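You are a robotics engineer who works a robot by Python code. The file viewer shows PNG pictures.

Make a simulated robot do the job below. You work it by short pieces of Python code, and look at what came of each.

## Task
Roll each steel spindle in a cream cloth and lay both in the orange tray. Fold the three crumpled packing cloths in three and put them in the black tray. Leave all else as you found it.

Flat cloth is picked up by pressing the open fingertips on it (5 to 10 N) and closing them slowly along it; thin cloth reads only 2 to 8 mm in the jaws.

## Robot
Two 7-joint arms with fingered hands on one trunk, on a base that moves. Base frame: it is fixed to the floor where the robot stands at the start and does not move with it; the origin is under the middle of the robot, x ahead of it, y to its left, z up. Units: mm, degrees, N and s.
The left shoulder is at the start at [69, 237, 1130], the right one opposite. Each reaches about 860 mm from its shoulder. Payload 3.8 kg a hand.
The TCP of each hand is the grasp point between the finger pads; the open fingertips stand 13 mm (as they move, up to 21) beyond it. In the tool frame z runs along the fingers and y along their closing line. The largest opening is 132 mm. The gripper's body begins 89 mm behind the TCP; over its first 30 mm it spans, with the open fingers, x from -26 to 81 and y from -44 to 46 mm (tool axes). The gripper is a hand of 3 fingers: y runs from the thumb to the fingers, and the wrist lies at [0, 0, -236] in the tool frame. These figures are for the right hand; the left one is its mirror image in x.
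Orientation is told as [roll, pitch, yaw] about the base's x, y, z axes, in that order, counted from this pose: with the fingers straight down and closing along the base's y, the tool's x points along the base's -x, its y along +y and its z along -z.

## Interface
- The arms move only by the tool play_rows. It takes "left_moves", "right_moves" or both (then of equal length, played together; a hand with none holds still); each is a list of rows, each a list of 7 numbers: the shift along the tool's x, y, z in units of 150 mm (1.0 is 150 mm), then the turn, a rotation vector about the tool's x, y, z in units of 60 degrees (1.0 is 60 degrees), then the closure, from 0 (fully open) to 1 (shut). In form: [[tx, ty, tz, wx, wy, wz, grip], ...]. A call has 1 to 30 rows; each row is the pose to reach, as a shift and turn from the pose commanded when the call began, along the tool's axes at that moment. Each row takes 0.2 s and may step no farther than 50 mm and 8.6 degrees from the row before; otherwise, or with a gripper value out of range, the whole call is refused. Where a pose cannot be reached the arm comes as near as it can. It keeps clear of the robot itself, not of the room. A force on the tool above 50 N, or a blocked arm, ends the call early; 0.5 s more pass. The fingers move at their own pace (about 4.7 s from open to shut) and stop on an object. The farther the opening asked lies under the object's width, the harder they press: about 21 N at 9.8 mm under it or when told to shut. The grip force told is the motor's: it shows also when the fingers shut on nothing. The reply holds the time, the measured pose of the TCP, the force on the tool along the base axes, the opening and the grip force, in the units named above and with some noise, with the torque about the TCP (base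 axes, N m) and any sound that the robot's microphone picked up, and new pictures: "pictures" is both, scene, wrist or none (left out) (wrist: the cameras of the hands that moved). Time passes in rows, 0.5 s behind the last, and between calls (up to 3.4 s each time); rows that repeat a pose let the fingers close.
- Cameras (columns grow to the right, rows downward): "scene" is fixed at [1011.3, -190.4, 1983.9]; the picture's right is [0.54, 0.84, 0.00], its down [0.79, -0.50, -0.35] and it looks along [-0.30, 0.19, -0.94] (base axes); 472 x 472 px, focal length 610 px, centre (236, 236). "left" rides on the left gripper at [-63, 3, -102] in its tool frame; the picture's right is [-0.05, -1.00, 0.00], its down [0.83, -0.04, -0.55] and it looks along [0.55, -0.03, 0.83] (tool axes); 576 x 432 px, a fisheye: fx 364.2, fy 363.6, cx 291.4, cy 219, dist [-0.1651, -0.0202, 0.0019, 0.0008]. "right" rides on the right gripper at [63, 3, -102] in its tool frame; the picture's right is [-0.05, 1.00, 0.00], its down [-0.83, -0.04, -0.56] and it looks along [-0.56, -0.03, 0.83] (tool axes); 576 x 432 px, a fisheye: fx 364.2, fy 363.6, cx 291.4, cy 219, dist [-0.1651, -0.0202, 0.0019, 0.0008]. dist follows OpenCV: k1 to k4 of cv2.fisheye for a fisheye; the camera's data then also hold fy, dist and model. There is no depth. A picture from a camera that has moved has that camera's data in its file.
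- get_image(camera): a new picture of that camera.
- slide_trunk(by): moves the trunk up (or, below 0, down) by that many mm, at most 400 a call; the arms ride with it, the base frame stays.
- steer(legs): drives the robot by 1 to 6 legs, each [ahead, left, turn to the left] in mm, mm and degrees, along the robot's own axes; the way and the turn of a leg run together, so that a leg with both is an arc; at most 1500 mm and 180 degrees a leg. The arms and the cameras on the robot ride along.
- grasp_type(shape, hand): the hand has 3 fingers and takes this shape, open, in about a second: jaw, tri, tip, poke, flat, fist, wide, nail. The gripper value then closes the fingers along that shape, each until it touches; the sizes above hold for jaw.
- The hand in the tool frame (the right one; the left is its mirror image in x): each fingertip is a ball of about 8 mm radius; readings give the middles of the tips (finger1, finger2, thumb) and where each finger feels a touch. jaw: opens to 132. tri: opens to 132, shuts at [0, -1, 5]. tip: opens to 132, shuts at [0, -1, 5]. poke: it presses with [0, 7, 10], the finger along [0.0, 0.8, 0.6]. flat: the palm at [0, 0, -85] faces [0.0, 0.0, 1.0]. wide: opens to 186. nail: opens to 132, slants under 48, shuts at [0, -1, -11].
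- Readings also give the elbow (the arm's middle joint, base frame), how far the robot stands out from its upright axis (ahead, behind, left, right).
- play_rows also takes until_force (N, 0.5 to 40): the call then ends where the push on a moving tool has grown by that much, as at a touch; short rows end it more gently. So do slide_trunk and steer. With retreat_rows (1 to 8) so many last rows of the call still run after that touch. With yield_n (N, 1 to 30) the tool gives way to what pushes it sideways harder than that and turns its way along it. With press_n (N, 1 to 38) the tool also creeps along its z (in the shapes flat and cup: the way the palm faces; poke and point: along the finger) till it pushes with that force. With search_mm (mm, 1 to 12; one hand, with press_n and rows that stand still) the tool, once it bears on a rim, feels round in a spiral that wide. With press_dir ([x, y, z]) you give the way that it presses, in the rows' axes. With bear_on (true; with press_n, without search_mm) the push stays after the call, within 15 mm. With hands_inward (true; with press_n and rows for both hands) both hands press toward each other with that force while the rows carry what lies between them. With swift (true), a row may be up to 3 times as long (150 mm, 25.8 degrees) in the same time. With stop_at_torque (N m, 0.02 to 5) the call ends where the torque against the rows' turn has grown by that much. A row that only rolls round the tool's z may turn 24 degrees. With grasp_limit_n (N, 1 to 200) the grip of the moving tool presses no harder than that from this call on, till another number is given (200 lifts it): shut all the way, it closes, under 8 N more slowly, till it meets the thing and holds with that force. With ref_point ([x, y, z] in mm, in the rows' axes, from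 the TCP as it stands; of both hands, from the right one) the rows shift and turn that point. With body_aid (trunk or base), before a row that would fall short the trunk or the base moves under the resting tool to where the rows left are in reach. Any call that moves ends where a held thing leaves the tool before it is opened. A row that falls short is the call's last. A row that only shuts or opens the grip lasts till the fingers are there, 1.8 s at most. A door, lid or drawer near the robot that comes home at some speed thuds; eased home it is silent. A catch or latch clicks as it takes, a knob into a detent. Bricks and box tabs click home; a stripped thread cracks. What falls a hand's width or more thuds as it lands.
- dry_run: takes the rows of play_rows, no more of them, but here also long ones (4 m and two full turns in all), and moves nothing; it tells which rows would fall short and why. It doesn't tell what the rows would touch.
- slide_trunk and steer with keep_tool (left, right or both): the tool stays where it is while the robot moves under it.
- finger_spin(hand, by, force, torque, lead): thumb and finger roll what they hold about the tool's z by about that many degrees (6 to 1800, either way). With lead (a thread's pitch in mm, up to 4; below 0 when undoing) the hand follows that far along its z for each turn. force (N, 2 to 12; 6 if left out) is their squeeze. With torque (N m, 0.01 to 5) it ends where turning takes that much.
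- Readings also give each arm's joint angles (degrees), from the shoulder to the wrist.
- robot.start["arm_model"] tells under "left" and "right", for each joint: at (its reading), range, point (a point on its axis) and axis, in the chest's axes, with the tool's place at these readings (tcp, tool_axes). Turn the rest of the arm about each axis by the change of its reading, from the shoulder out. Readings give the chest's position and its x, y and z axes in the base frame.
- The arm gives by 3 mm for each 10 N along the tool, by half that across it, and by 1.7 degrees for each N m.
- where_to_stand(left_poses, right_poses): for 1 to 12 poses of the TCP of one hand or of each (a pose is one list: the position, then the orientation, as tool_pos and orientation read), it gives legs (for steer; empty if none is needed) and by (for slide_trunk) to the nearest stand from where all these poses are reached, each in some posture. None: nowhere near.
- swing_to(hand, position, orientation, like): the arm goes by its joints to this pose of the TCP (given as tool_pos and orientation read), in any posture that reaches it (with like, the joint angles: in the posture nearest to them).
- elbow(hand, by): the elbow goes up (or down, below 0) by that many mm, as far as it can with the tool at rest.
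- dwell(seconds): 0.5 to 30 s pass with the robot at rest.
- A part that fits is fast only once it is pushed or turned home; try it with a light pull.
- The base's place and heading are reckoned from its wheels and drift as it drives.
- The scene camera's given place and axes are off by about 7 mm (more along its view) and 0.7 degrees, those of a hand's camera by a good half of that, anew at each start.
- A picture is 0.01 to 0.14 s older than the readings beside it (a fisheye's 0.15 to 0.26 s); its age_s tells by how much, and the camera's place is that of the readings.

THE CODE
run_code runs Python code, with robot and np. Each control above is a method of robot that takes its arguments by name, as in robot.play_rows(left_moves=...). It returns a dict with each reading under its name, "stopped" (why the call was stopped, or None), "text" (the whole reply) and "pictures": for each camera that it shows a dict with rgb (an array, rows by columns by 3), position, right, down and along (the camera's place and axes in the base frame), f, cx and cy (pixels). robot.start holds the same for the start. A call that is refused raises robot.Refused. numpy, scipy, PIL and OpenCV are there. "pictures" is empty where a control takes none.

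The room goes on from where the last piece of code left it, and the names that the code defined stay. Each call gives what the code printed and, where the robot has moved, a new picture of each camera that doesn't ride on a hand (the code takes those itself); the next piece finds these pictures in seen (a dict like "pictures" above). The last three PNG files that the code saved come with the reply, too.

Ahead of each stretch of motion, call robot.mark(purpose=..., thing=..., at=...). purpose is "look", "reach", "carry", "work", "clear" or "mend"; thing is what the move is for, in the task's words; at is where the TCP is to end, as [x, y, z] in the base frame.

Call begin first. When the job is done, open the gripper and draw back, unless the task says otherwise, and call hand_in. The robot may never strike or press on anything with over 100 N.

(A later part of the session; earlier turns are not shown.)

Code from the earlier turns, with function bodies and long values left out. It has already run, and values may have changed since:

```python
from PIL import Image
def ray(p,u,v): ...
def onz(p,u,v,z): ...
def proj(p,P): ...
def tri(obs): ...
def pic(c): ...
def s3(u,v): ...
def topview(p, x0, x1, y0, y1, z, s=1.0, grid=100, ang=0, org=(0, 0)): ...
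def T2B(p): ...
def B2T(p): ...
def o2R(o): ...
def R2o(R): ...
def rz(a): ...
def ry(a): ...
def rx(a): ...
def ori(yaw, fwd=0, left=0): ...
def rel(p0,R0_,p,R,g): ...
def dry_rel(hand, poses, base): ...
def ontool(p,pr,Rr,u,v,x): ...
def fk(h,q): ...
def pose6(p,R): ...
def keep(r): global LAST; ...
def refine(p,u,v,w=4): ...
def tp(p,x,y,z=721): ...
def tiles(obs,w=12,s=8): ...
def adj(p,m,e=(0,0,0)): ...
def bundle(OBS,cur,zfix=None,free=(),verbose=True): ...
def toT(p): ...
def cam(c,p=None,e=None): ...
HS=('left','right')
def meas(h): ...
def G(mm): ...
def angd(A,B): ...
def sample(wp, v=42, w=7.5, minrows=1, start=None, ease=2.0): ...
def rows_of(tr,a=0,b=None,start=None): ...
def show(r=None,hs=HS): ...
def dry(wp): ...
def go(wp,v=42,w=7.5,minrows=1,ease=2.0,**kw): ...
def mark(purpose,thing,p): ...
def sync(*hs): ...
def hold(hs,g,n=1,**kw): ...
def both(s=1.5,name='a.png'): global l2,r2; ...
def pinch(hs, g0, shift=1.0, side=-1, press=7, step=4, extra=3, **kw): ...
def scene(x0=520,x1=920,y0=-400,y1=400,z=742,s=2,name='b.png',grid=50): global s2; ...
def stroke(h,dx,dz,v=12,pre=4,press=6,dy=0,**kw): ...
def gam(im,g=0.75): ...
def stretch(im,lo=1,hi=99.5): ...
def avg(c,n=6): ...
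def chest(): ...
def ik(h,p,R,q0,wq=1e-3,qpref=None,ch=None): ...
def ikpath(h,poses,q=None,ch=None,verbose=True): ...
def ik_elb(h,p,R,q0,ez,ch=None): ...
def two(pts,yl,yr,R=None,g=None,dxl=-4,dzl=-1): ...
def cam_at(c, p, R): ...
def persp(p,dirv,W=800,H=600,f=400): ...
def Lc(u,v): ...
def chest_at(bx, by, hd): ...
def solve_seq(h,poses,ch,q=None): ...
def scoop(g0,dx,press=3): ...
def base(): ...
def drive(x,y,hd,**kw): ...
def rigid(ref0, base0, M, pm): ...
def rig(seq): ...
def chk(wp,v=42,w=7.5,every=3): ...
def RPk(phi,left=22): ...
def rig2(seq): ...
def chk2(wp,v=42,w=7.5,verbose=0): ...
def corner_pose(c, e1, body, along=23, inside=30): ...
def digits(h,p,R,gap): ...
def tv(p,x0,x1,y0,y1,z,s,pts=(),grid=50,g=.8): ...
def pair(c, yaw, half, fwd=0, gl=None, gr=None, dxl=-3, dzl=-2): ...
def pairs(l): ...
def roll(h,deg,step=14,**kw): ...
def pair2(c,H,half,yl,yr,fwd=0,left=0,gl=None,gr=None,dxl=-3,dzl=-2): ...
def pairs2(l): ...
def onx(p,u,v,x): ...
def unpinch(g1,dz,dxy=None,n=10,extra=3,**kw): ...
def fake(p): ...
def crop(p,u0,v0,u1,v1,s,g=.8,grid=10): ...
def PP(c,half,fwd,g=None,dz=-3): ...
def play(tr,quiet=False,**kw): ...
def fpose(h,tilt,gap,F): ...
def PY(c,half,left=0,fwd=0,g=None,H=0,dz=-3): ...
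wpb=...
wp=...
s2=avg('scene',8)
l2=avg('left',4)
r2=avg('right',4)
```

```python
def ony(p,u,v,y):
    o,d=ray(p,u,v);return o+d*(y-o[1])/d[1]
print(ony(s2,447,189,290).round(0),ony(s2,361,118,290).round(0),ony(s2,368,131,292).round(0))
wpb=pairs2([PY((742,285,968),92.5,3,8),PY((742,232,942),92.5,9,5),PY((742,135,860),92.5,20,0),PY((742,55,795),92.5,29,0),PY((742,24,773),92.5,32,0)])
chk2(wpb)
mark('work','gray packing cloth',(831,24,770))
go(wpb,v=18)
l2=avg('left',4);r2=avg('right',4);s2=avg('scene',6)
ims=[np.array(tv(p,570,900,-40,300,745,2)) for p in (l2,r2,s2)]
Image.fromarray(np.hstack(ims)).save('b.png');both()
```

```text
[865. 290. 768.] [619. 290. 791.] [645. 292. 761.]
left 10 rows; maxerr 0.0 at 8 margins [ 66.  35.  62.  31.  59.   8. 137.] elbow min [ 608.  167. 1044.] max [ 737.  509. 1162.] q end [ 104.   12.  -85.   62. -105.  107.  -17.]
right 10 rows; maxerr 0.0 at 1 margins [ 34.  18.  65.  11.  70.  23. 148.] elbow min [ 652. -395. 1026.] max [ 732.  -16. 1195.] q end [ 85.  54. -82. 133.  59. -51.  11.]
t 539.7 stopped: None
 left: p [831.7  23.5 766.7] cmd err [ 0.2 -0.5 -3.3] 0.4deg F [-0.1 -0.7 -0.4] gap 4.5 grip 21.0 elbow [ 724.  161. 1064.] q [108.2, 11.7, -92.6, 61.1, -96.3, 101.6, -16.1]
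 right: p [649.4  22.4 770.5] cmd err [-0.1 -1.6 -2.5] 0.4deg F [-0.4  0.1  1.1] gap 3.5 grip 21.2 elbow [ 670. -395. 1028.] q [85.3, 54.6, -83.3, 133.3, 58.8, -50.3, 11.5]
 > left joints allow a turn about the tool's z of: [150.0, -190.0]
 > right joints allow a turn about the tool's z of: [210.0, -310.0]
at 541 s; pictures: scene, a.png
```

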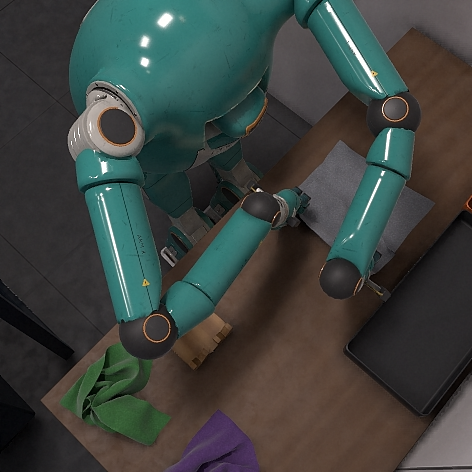

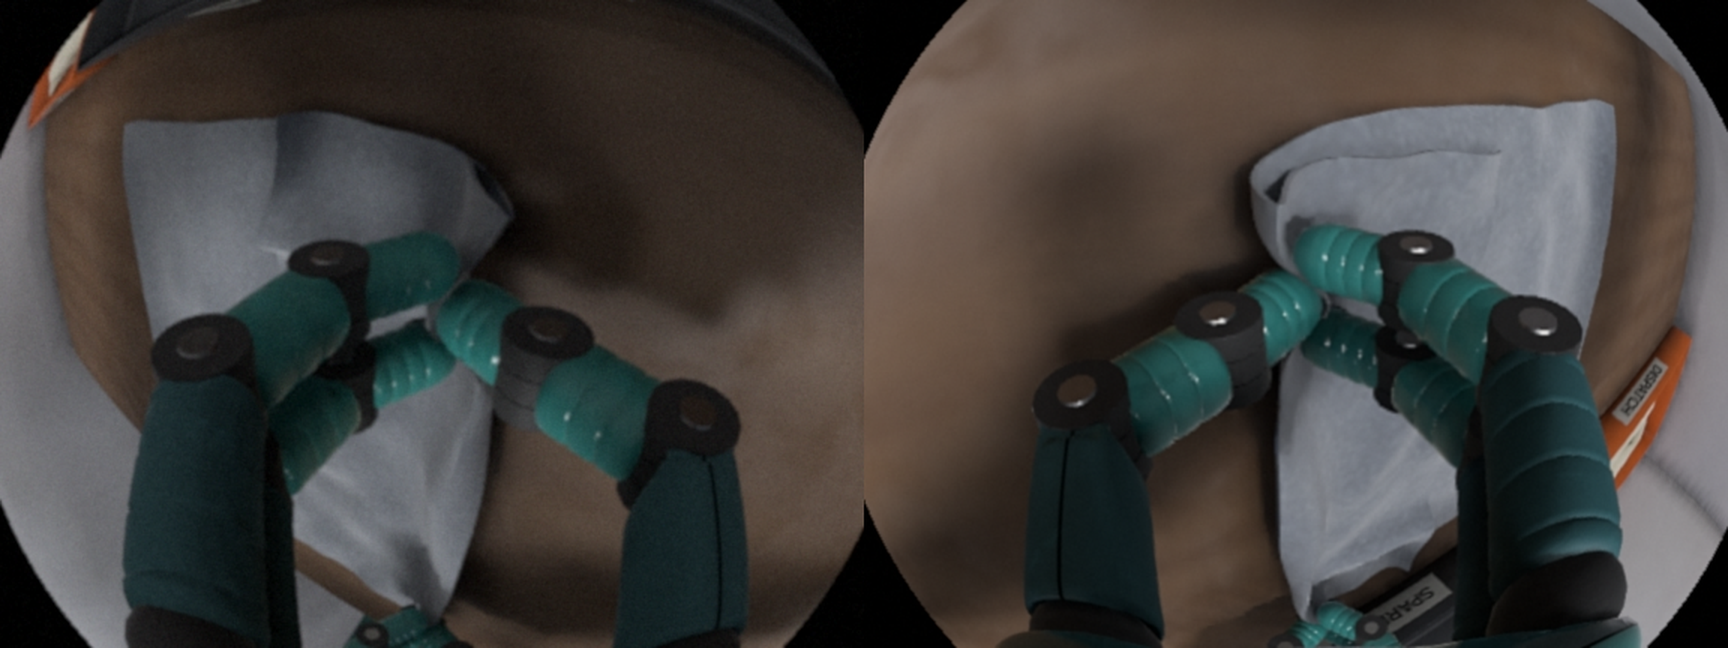

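```python
ims=[np.array(tv(p,570,900,-40,300,745,1.9)) for p in (l2,r2,s2)]
Image.fromarray(np.hstack(ims)).save('d.png')
```

```text
at 541 s; pictures: d.png
```

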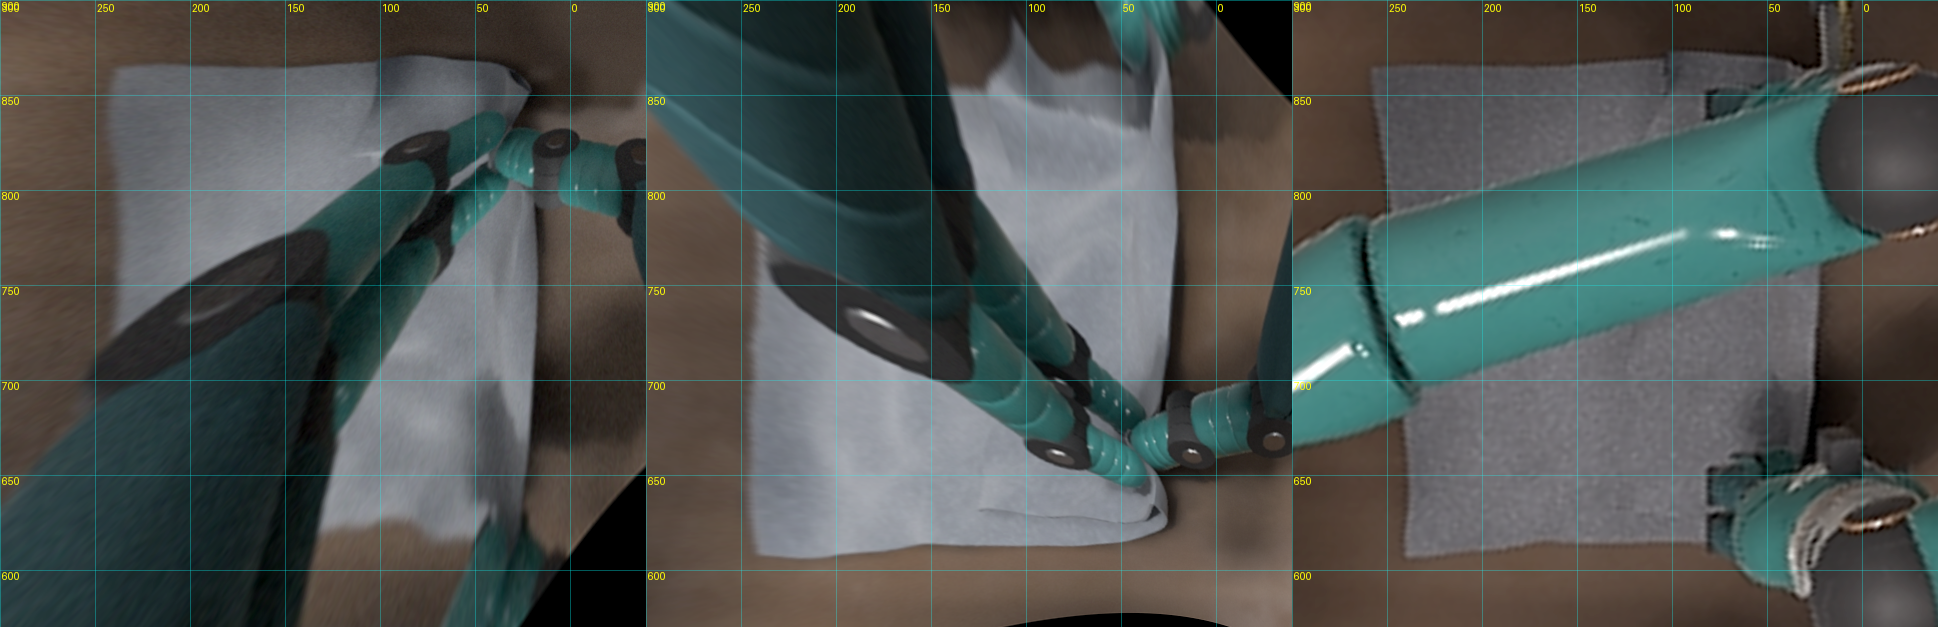

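```python
mark('clear','gray packing cloth',(831,110,812))
g=G(20)
wp1=pairs2([PY((742,18,774),92.5,32,0,g)])
wp2=pairs2([PY((742,0,772),92.5,24,0,g),PY((742,-10,772),92.5,17,0,g),PY((742,0,805),92.5,10,0,G(42)),PY((742,110,818),92.5,0,0,G(42))])
tr=sample(wp1,v=10,minrows=4);st={h:list(tr[h][-1]) for h in HS}
tr2=sample(wp2,v=[8,8,18,35],w=5,start=st)
play({h:tr[h]+tr2[h] for h in HS})
l2=avg('left',4);r2=avg('right',4);s2=avg('scene',6)
a=tv(l2,570,900,-40,300,745,2.5);b=tv(r2,570,900,-40,300,745,2.5)
Image.fromarray(np.hstack([np.array(a),np.array(b)])).save('c.png');both()
tv(s2,570,900,-40,300,745,2.5).save('d.png')
```

```text
t 544.0 stopped: None
 left: p [831.6 110.2 810.9] cmd err [ 0.1  0.2 -4.1] 0.4deg F [-0.2 -0.8 -0.3] gap 41.6 grip 0.1 elbow [ 714.  380. 1091.] q [100.1, 51.3, -77.7, 100.1, -93.6, 82.0, -18.2]
 right: p [649.1 108.6 815.1] cmd err [-0.4 -1.4 -2.9] 0.3deg F [0.3 0.  0.5] gap 42.3 grip 0.1 elbow [ 730. -175. 1091.] q [110.3, 19.8, -82.6, 108.5, 84.5, -83.2, 21.5]
 > left joints allow a turn about the tool's z of: [150.0, -190.0]
 > right joints allow a turn about the tool's z of: [150.0, -190.0]
at 544 s; pictures: scene, c.png, a.png, d.png
```

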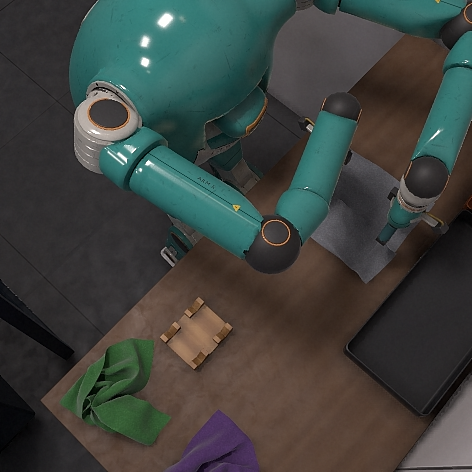

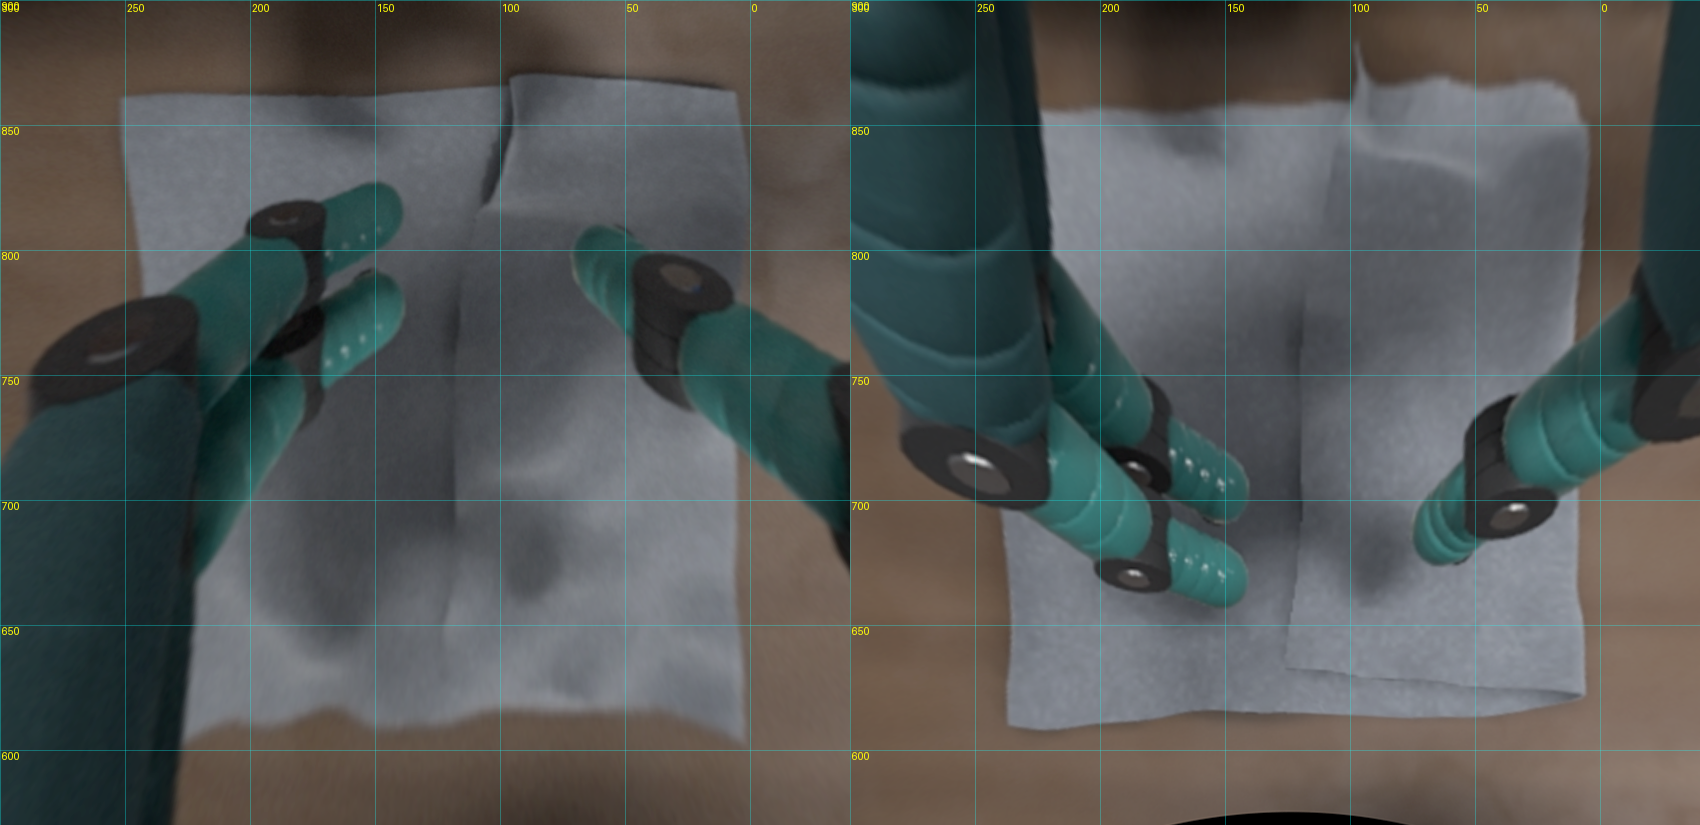

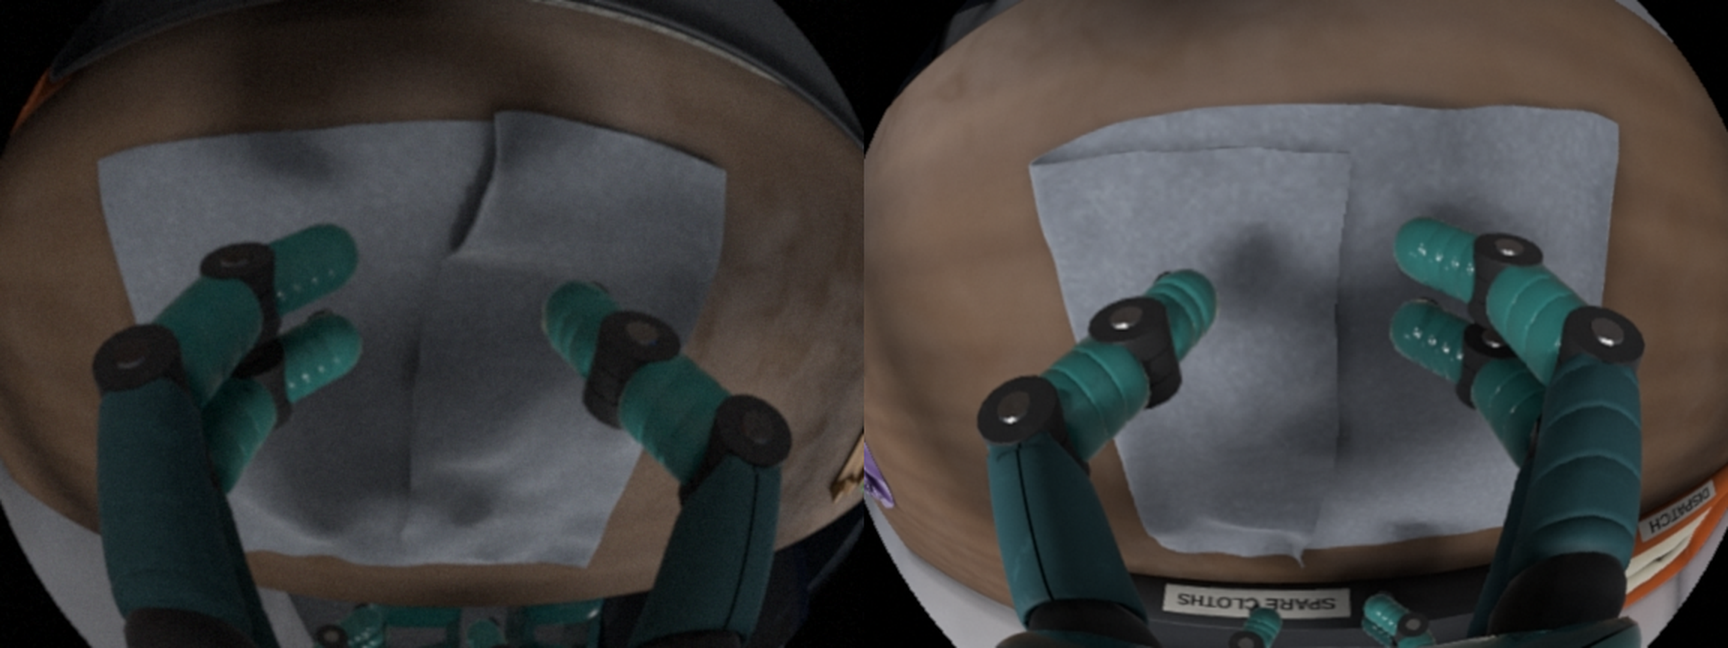

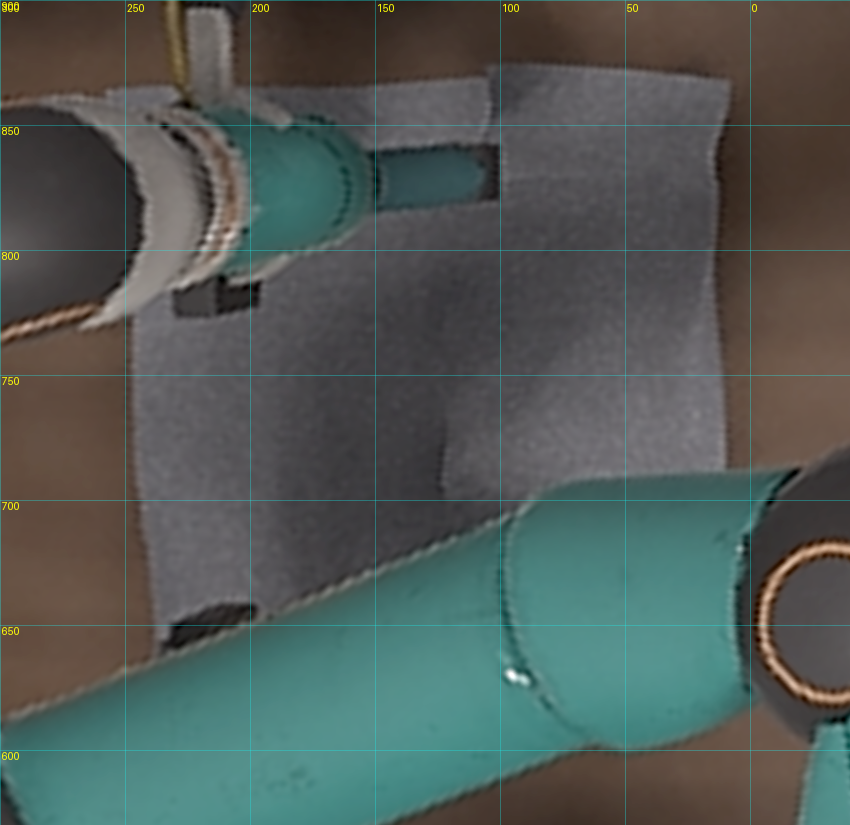

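```python
mark('reach','gray packing cloth',(820,124,755))
R=ori(0,0,-0.7)
go({'left':[((821,123,785),R,G(50)),((820,124,755),R,G(50))],'right':[((655,122,789),R,G(50)),((656,123,759),R,G(50))]},v=[22,16])
hold(HS,G(50),3,press_n=7)
l1=avg('left',2);r1=avg('right',2)
pinch(HS,50,shift=0.95,side=-1)
l2=avg('left',4);r2=avg('right',4);s2=avg('scene',6)
ims=[np.array(tv(p,570,900,-40,300,744,2)) for p in (l1,r1,l2,r2)]
Image.fromarray(np.vstack([np.hstack(ims[:2]),np.hstack(ims[2:])])).save('b.png');both()
```

```text
t 545.5 stopped: None
 left: p [820.  123.7 752.4] cmd err [-0.  -0.3 -2.6] 0.3deg F [ 0.1 -0.4  1.8] gap 49.7 grip 0.1 elbow [ 705.  392. 1061.] q [93.9, 51.6, -80.2, 101.0, -99.4, 76.3, -18.2]
 right: p [655.8 121.5 756. ] cmd err [-0.2 -1.5 -3. ] 0.2deg F [0.3 0.3 0.4] gap 50.0 grip 0.1 elbow [ 724. -158. 1059.] q [106.4, 15.4, -88.3, 101.3, 79.4, -78.9, 19.1]
 > left joints allow a turn about the tool's z of: [150.0, -190.0]
 > right joints allow a turn about the tool's z of: [170.0, -190.0]
t 546.6 stopped: None
 left: p [820.1 123.6 751.6] cmd err [ 0.1 -0.4 -3.4] 0.3deg F [-0.5  0.1  6.4] gap 50.4 grip 0.0 elbow [ 705.  393. 1060.] q [93.9, 51.5, -80.3, 100.8, -99.6, 76.4, -18.1]
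 right: p [655.7 122.2 755.1] cmd err [-0.3 -0.8 -3.9] 0.3deg F [ 0.  -0.3  7.9] gap 49.7 grip 0.1 elbow [ 724. -159. 1058.] q [106.1, 15.5, -88.3, 101.4, 79.1, -78.5, 19.0]
 > left joints allow a turn about the tool's z of: [150.0, -190.0]
 > right joints allow a turn about the tool's z of: [170.0, -190.0]
t 550.3 stopped: None
 left: p [819.8 100.3 749.3] cmd err [-0.3  0.4 -2.3] 0.2deg F [-0.6  1.7  7. ] gap 10.1 grip 21.6 elbow [ 713.  374. 1055.] q [94.5, 47.8, -80.3, 98.8, -100.0, 76.8, -16.5]
 right: p [655.5  99.  753.5] cmd err [-0.2  0.6 -1.6] 0.4deg F [0.3 2.4 8.4] gap 9.8 grip 21.0 elbow [ 727. -181. 1058.] q [105.3, 19.2, -89.0, 105.8, 78.0, -78.4, 19.8]
 > left joints allow a turn about the tool's z of: [150.0, -190.0]
 > right joints allow a turn about the tool's z of: [170.0, -190.0]
at 550 s; pictures: scene, b.png, a.png
```

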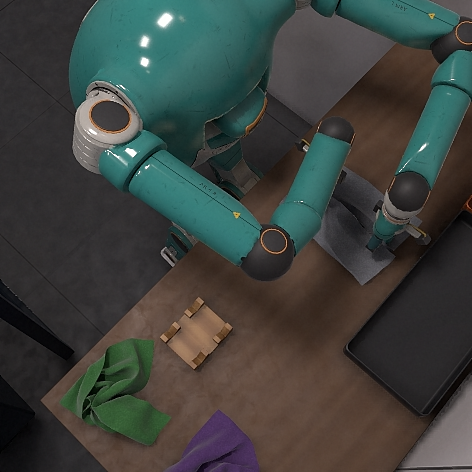

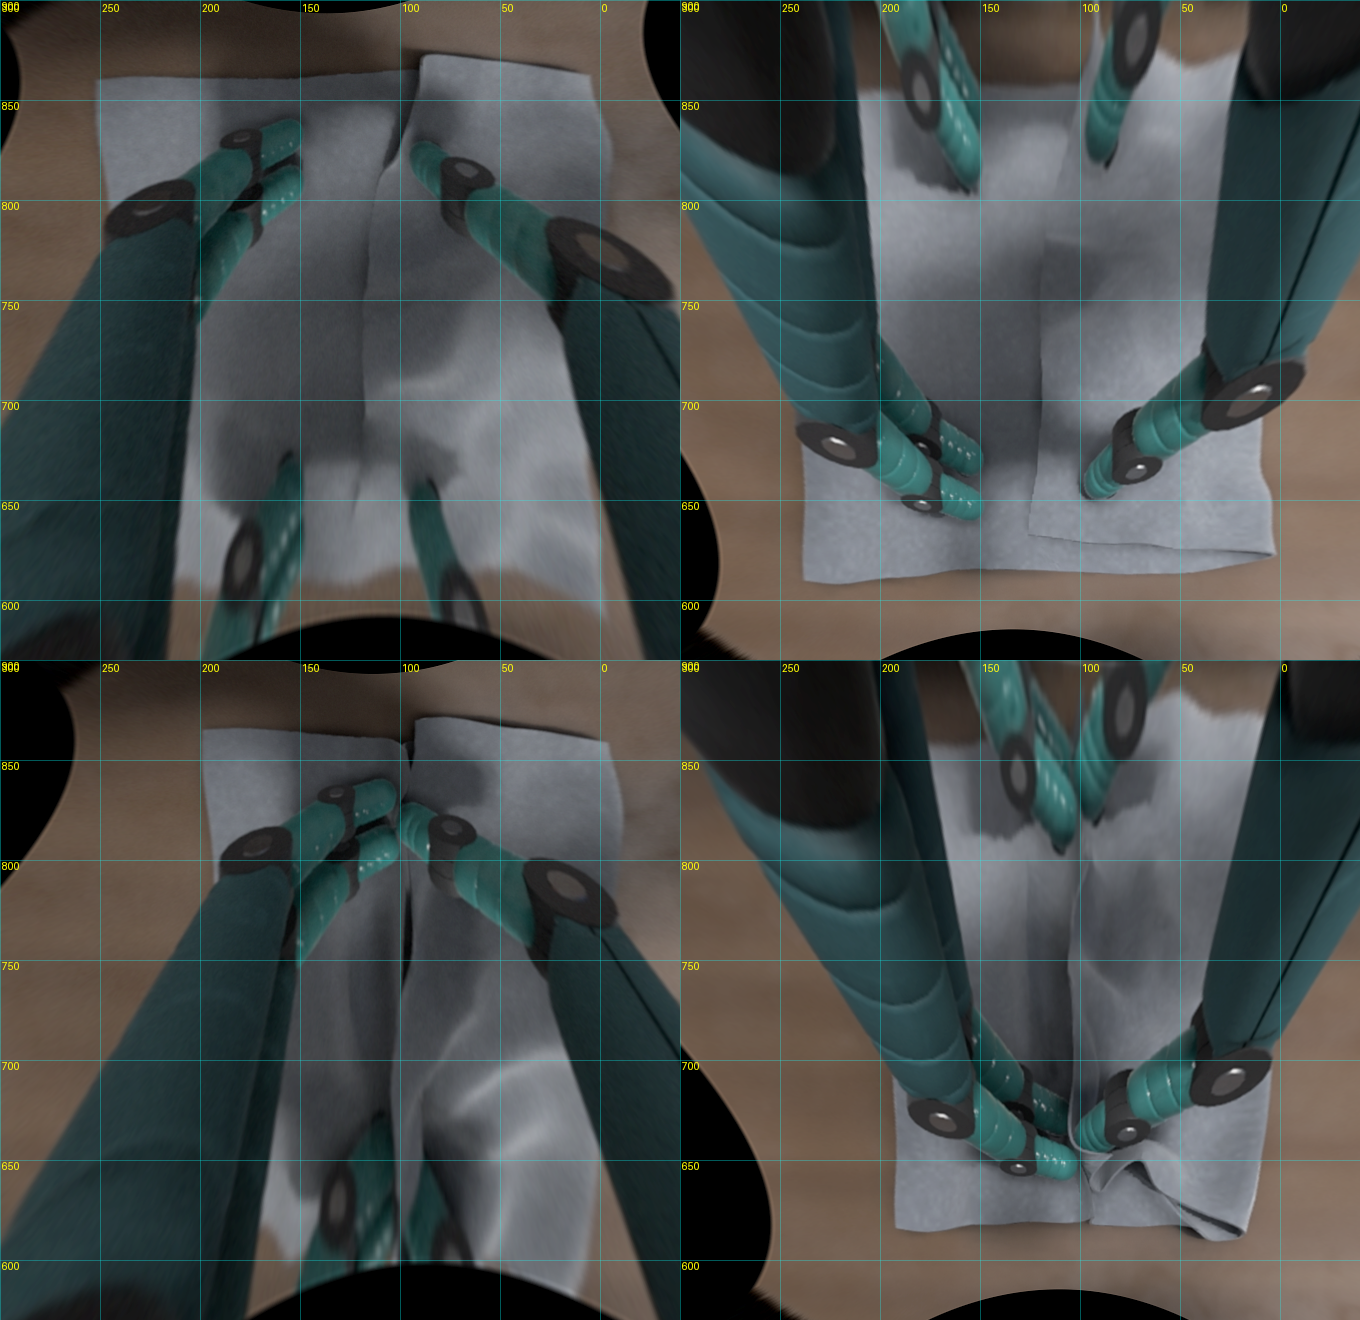

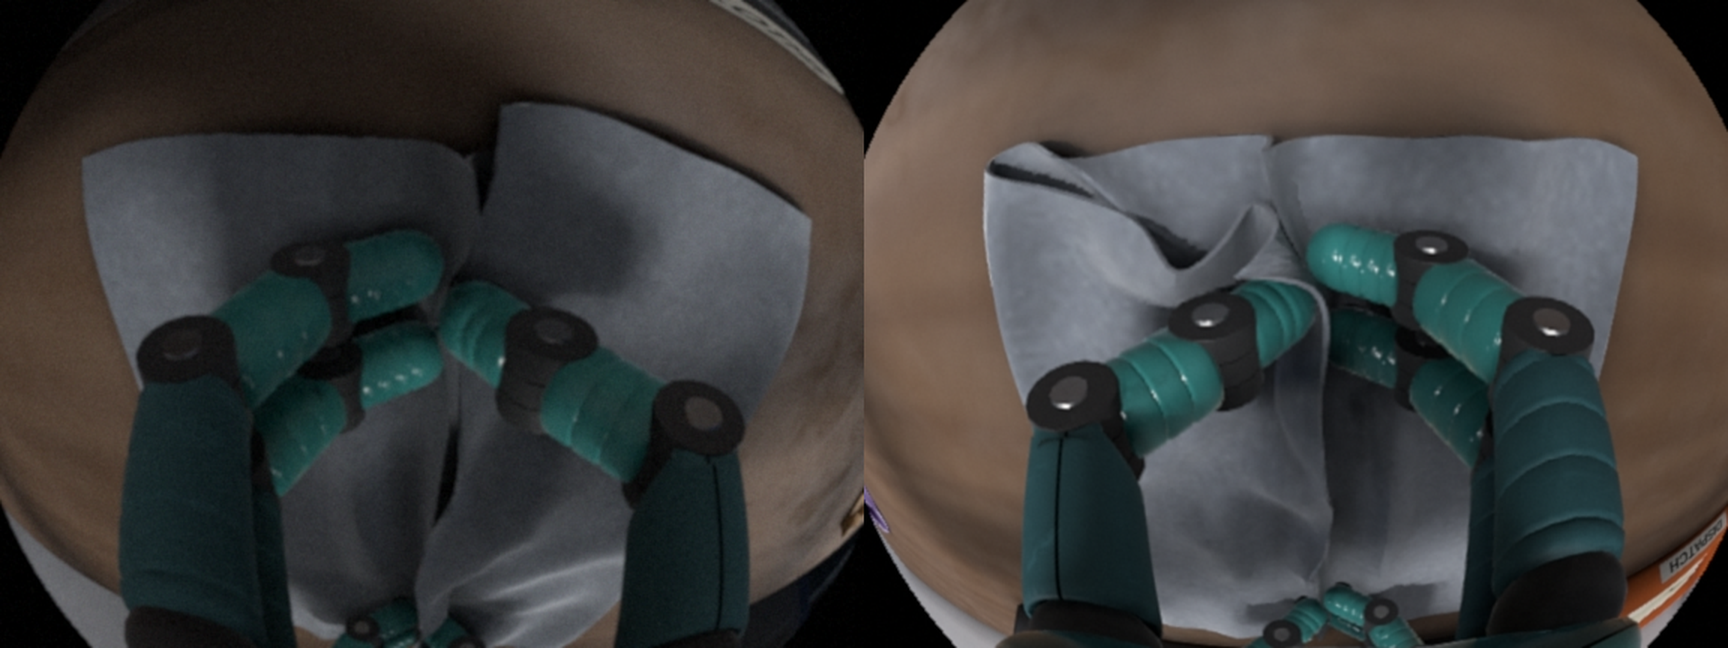

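```python
mark('carry','gray packing cloth',(997,155,772))
go(pairs2([PY((739.3,99.6,805),83.7,0,0)]),v=18)
both()
```

```text
t 551.6 stopped: None
 left: p [820.4  99.9 799.6] cmd err [ 0.4  0.3 -2.4] 0.4deg F [-0.5 -0.4 -0.5] gap 6.3 grip 20.8 elbow [ 715.  376. 1081.] q [98.6, 49.8, -77.5, 101.6, -95.7, 81.7, -15.2]
 right: p [655.9  97.8 801.5] cmd err [ 0.3 -1.8 -3.5] 0.6deg F [0.6 0.3 0.2] gap 7.7 grip 21.3 elbow [ 732. -186. 1085.] q [108.9, 21.4, -84.1, 108.8, 83.3, -82.0, 20.2]
 > left joints allow a turn about the tool's z of: [150.0, -190.0]
 > right joints allow a turn about the tool's z of: [150.0, -190.0]
at 552 s; pictures: scene, a.png
```

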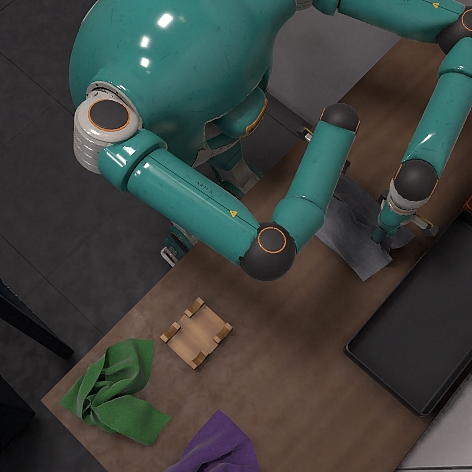

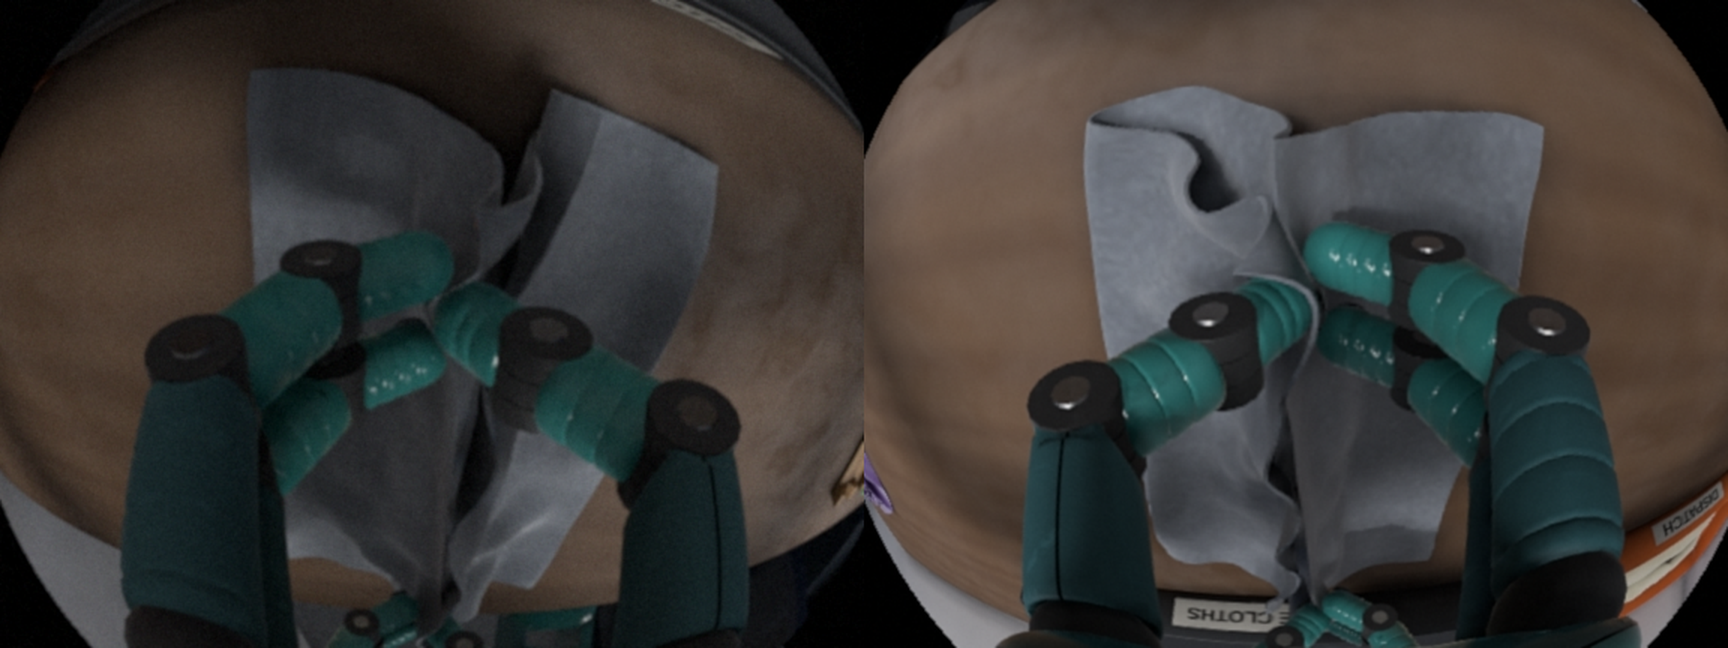

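```python
l2=avg('left',6);r2=avg('right',6);s2=avg('scene',8)
Image.fromarray(crop(l2,140,30,510,432,3,g=.55,grid=40)).save('a.png');Image.fromarray(crop(r2,130,40,480,432,3,g=.7,grid=40)).save('c.png')
ims=[np.array(tv(p,570,900,-40,260,746,2,g=.65)) for p in (l2,r2,s2)]
Image.fromarray(np.hstack(ims)).save('d.png')
```

```text
at 552 s; pictures: a.png, c.png, d.png
```

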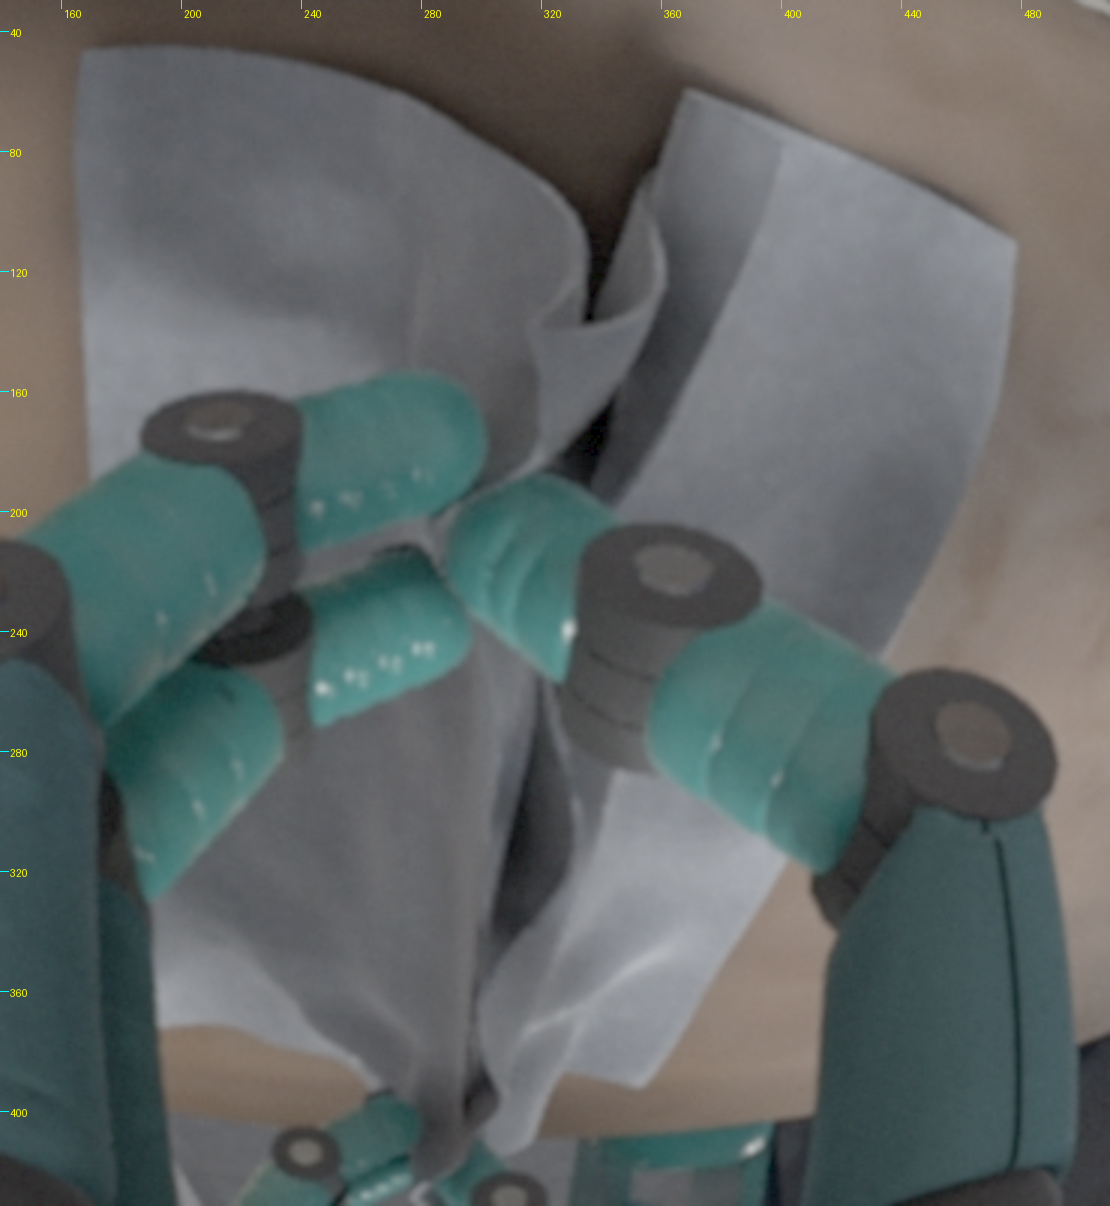

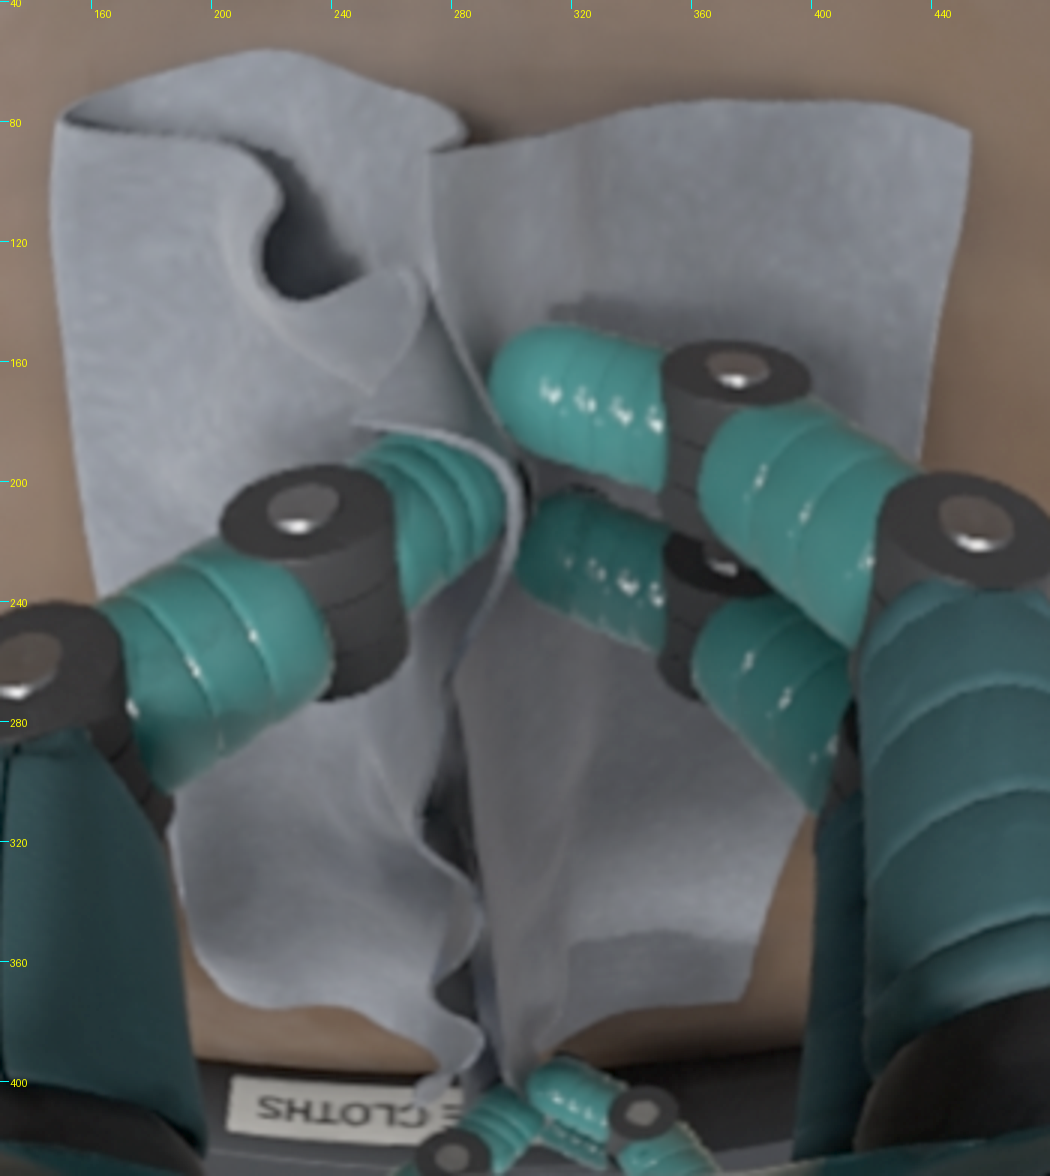

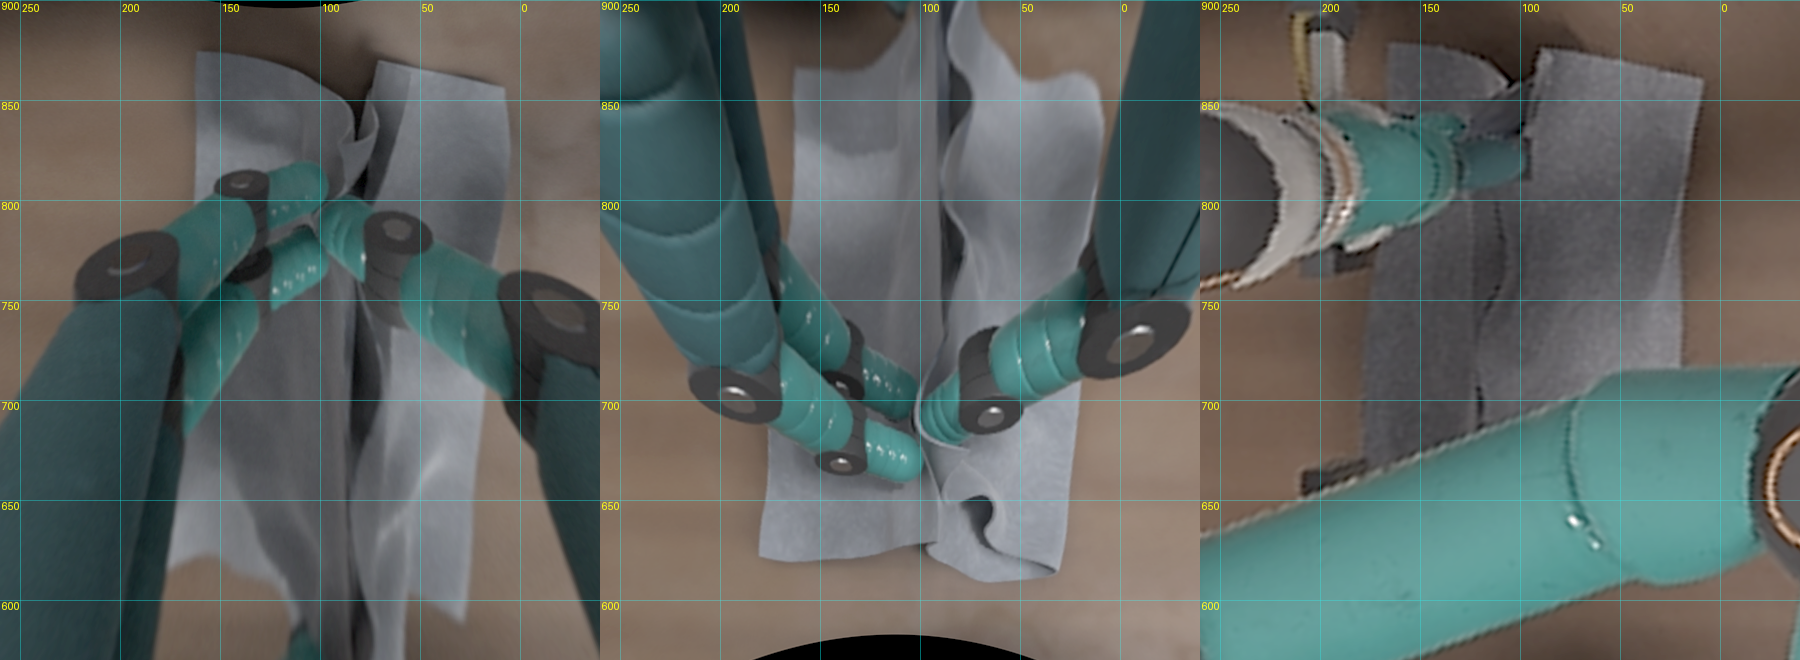

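```python
Image.fromarray(np.hstack([crop(s2,370,195,430,270,12,g=.55,grid=10),crop(r2,250,320,330,420,9,g=.6,grid=10)])).save('a.png')
u=proj(s2,np.array([[876,88,746.],[860,10,746.],[877,165,746.]]));print(u)
print(tri([(l2,401,78),(s2,*u[0])]),tri([(l2,369,60),(s2,*u[0])]),tri([(l2,478,111),(s2,*u[1])]))
```

```text
[[392.1130665  259.46812942]
 [363.38819929 280.31050914]
 [414.26794367 235.07428188]]
(array([874.1,  69.1, 791.6]), [3.9, 3.9]) (array([874.8,  76.5, 773.5]), [2.3, 2.3]) (array([858.1,   9.4, 748.4]), [2.0, 2.0])
at 552 s; pictures: a.png
```

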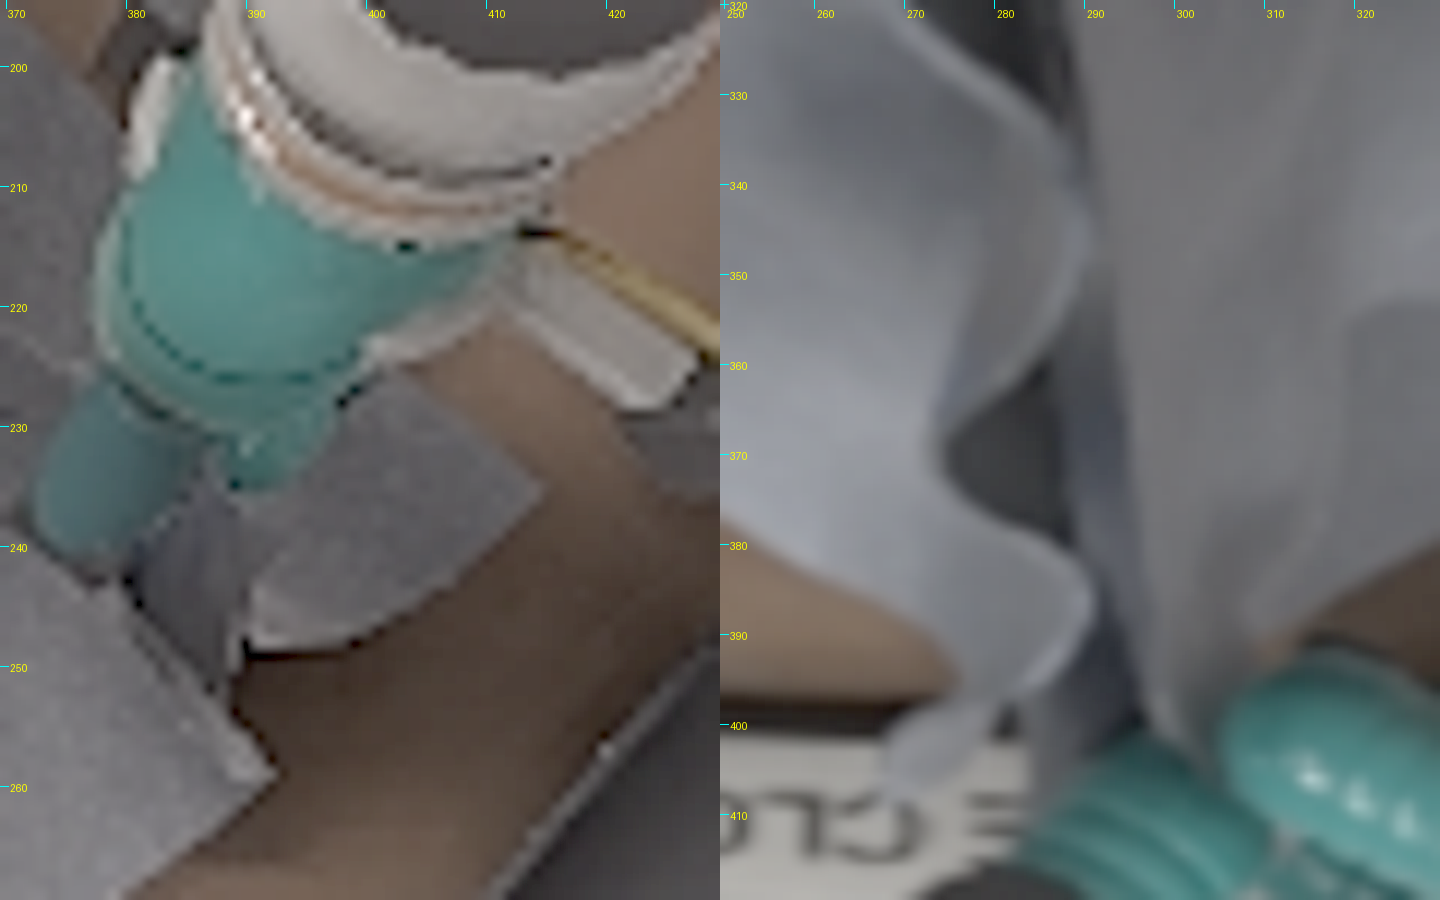

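```python
mark('mend','gray packing cloth',(820,103,756))
go(pairs2([PY((739.3,103,761),83.7,0,0)]),v=9)
l2=avg('left',6);r2=avg('right',6);s2=avg('scene',8)
both()
ims=[np.array(tv(p,570,900,-40,260,746,2,g=.65)) for p in (l2,r2,s2)]
Image.fromarray(np.hstack(ims)).save('d.png');Image.fromarray(crop(l2,60,60,560,432,3,g=.55,grid=40)).save('c.png')
```

```text
t 553.5 stopped: None
 left: p [819.3 103.2 755.3] cmd err [-0.7  0.2 -2.7] 0.3deg F [-1.9 -0.2  0.4] gap 3.8 grip 21.8 elbow [ 713.  374. 1058.] q [94.9, 48.1, -79.8, 99.6, -100.0, 78.4, -15.5]
 right: p [655.9 101.8 758.1] cmd err [ 0.3 -1.2 -2.9] 0.2deg F [1.3 0.9 2.6] gap 7.0 grip 20.6 elbow [ 727. -181. 1058.] q [105.1, 19.2, -87.9, 106.0, 78.0, -79.2, 19.8]
 > left joints allow a turn about the tool's z of: [150.0, -190.0]
 > right joints allow a turn about the tool's z of: [170.0, -190.0]
at 554 s; pictures: scene, a.png, d.png, c.png
```

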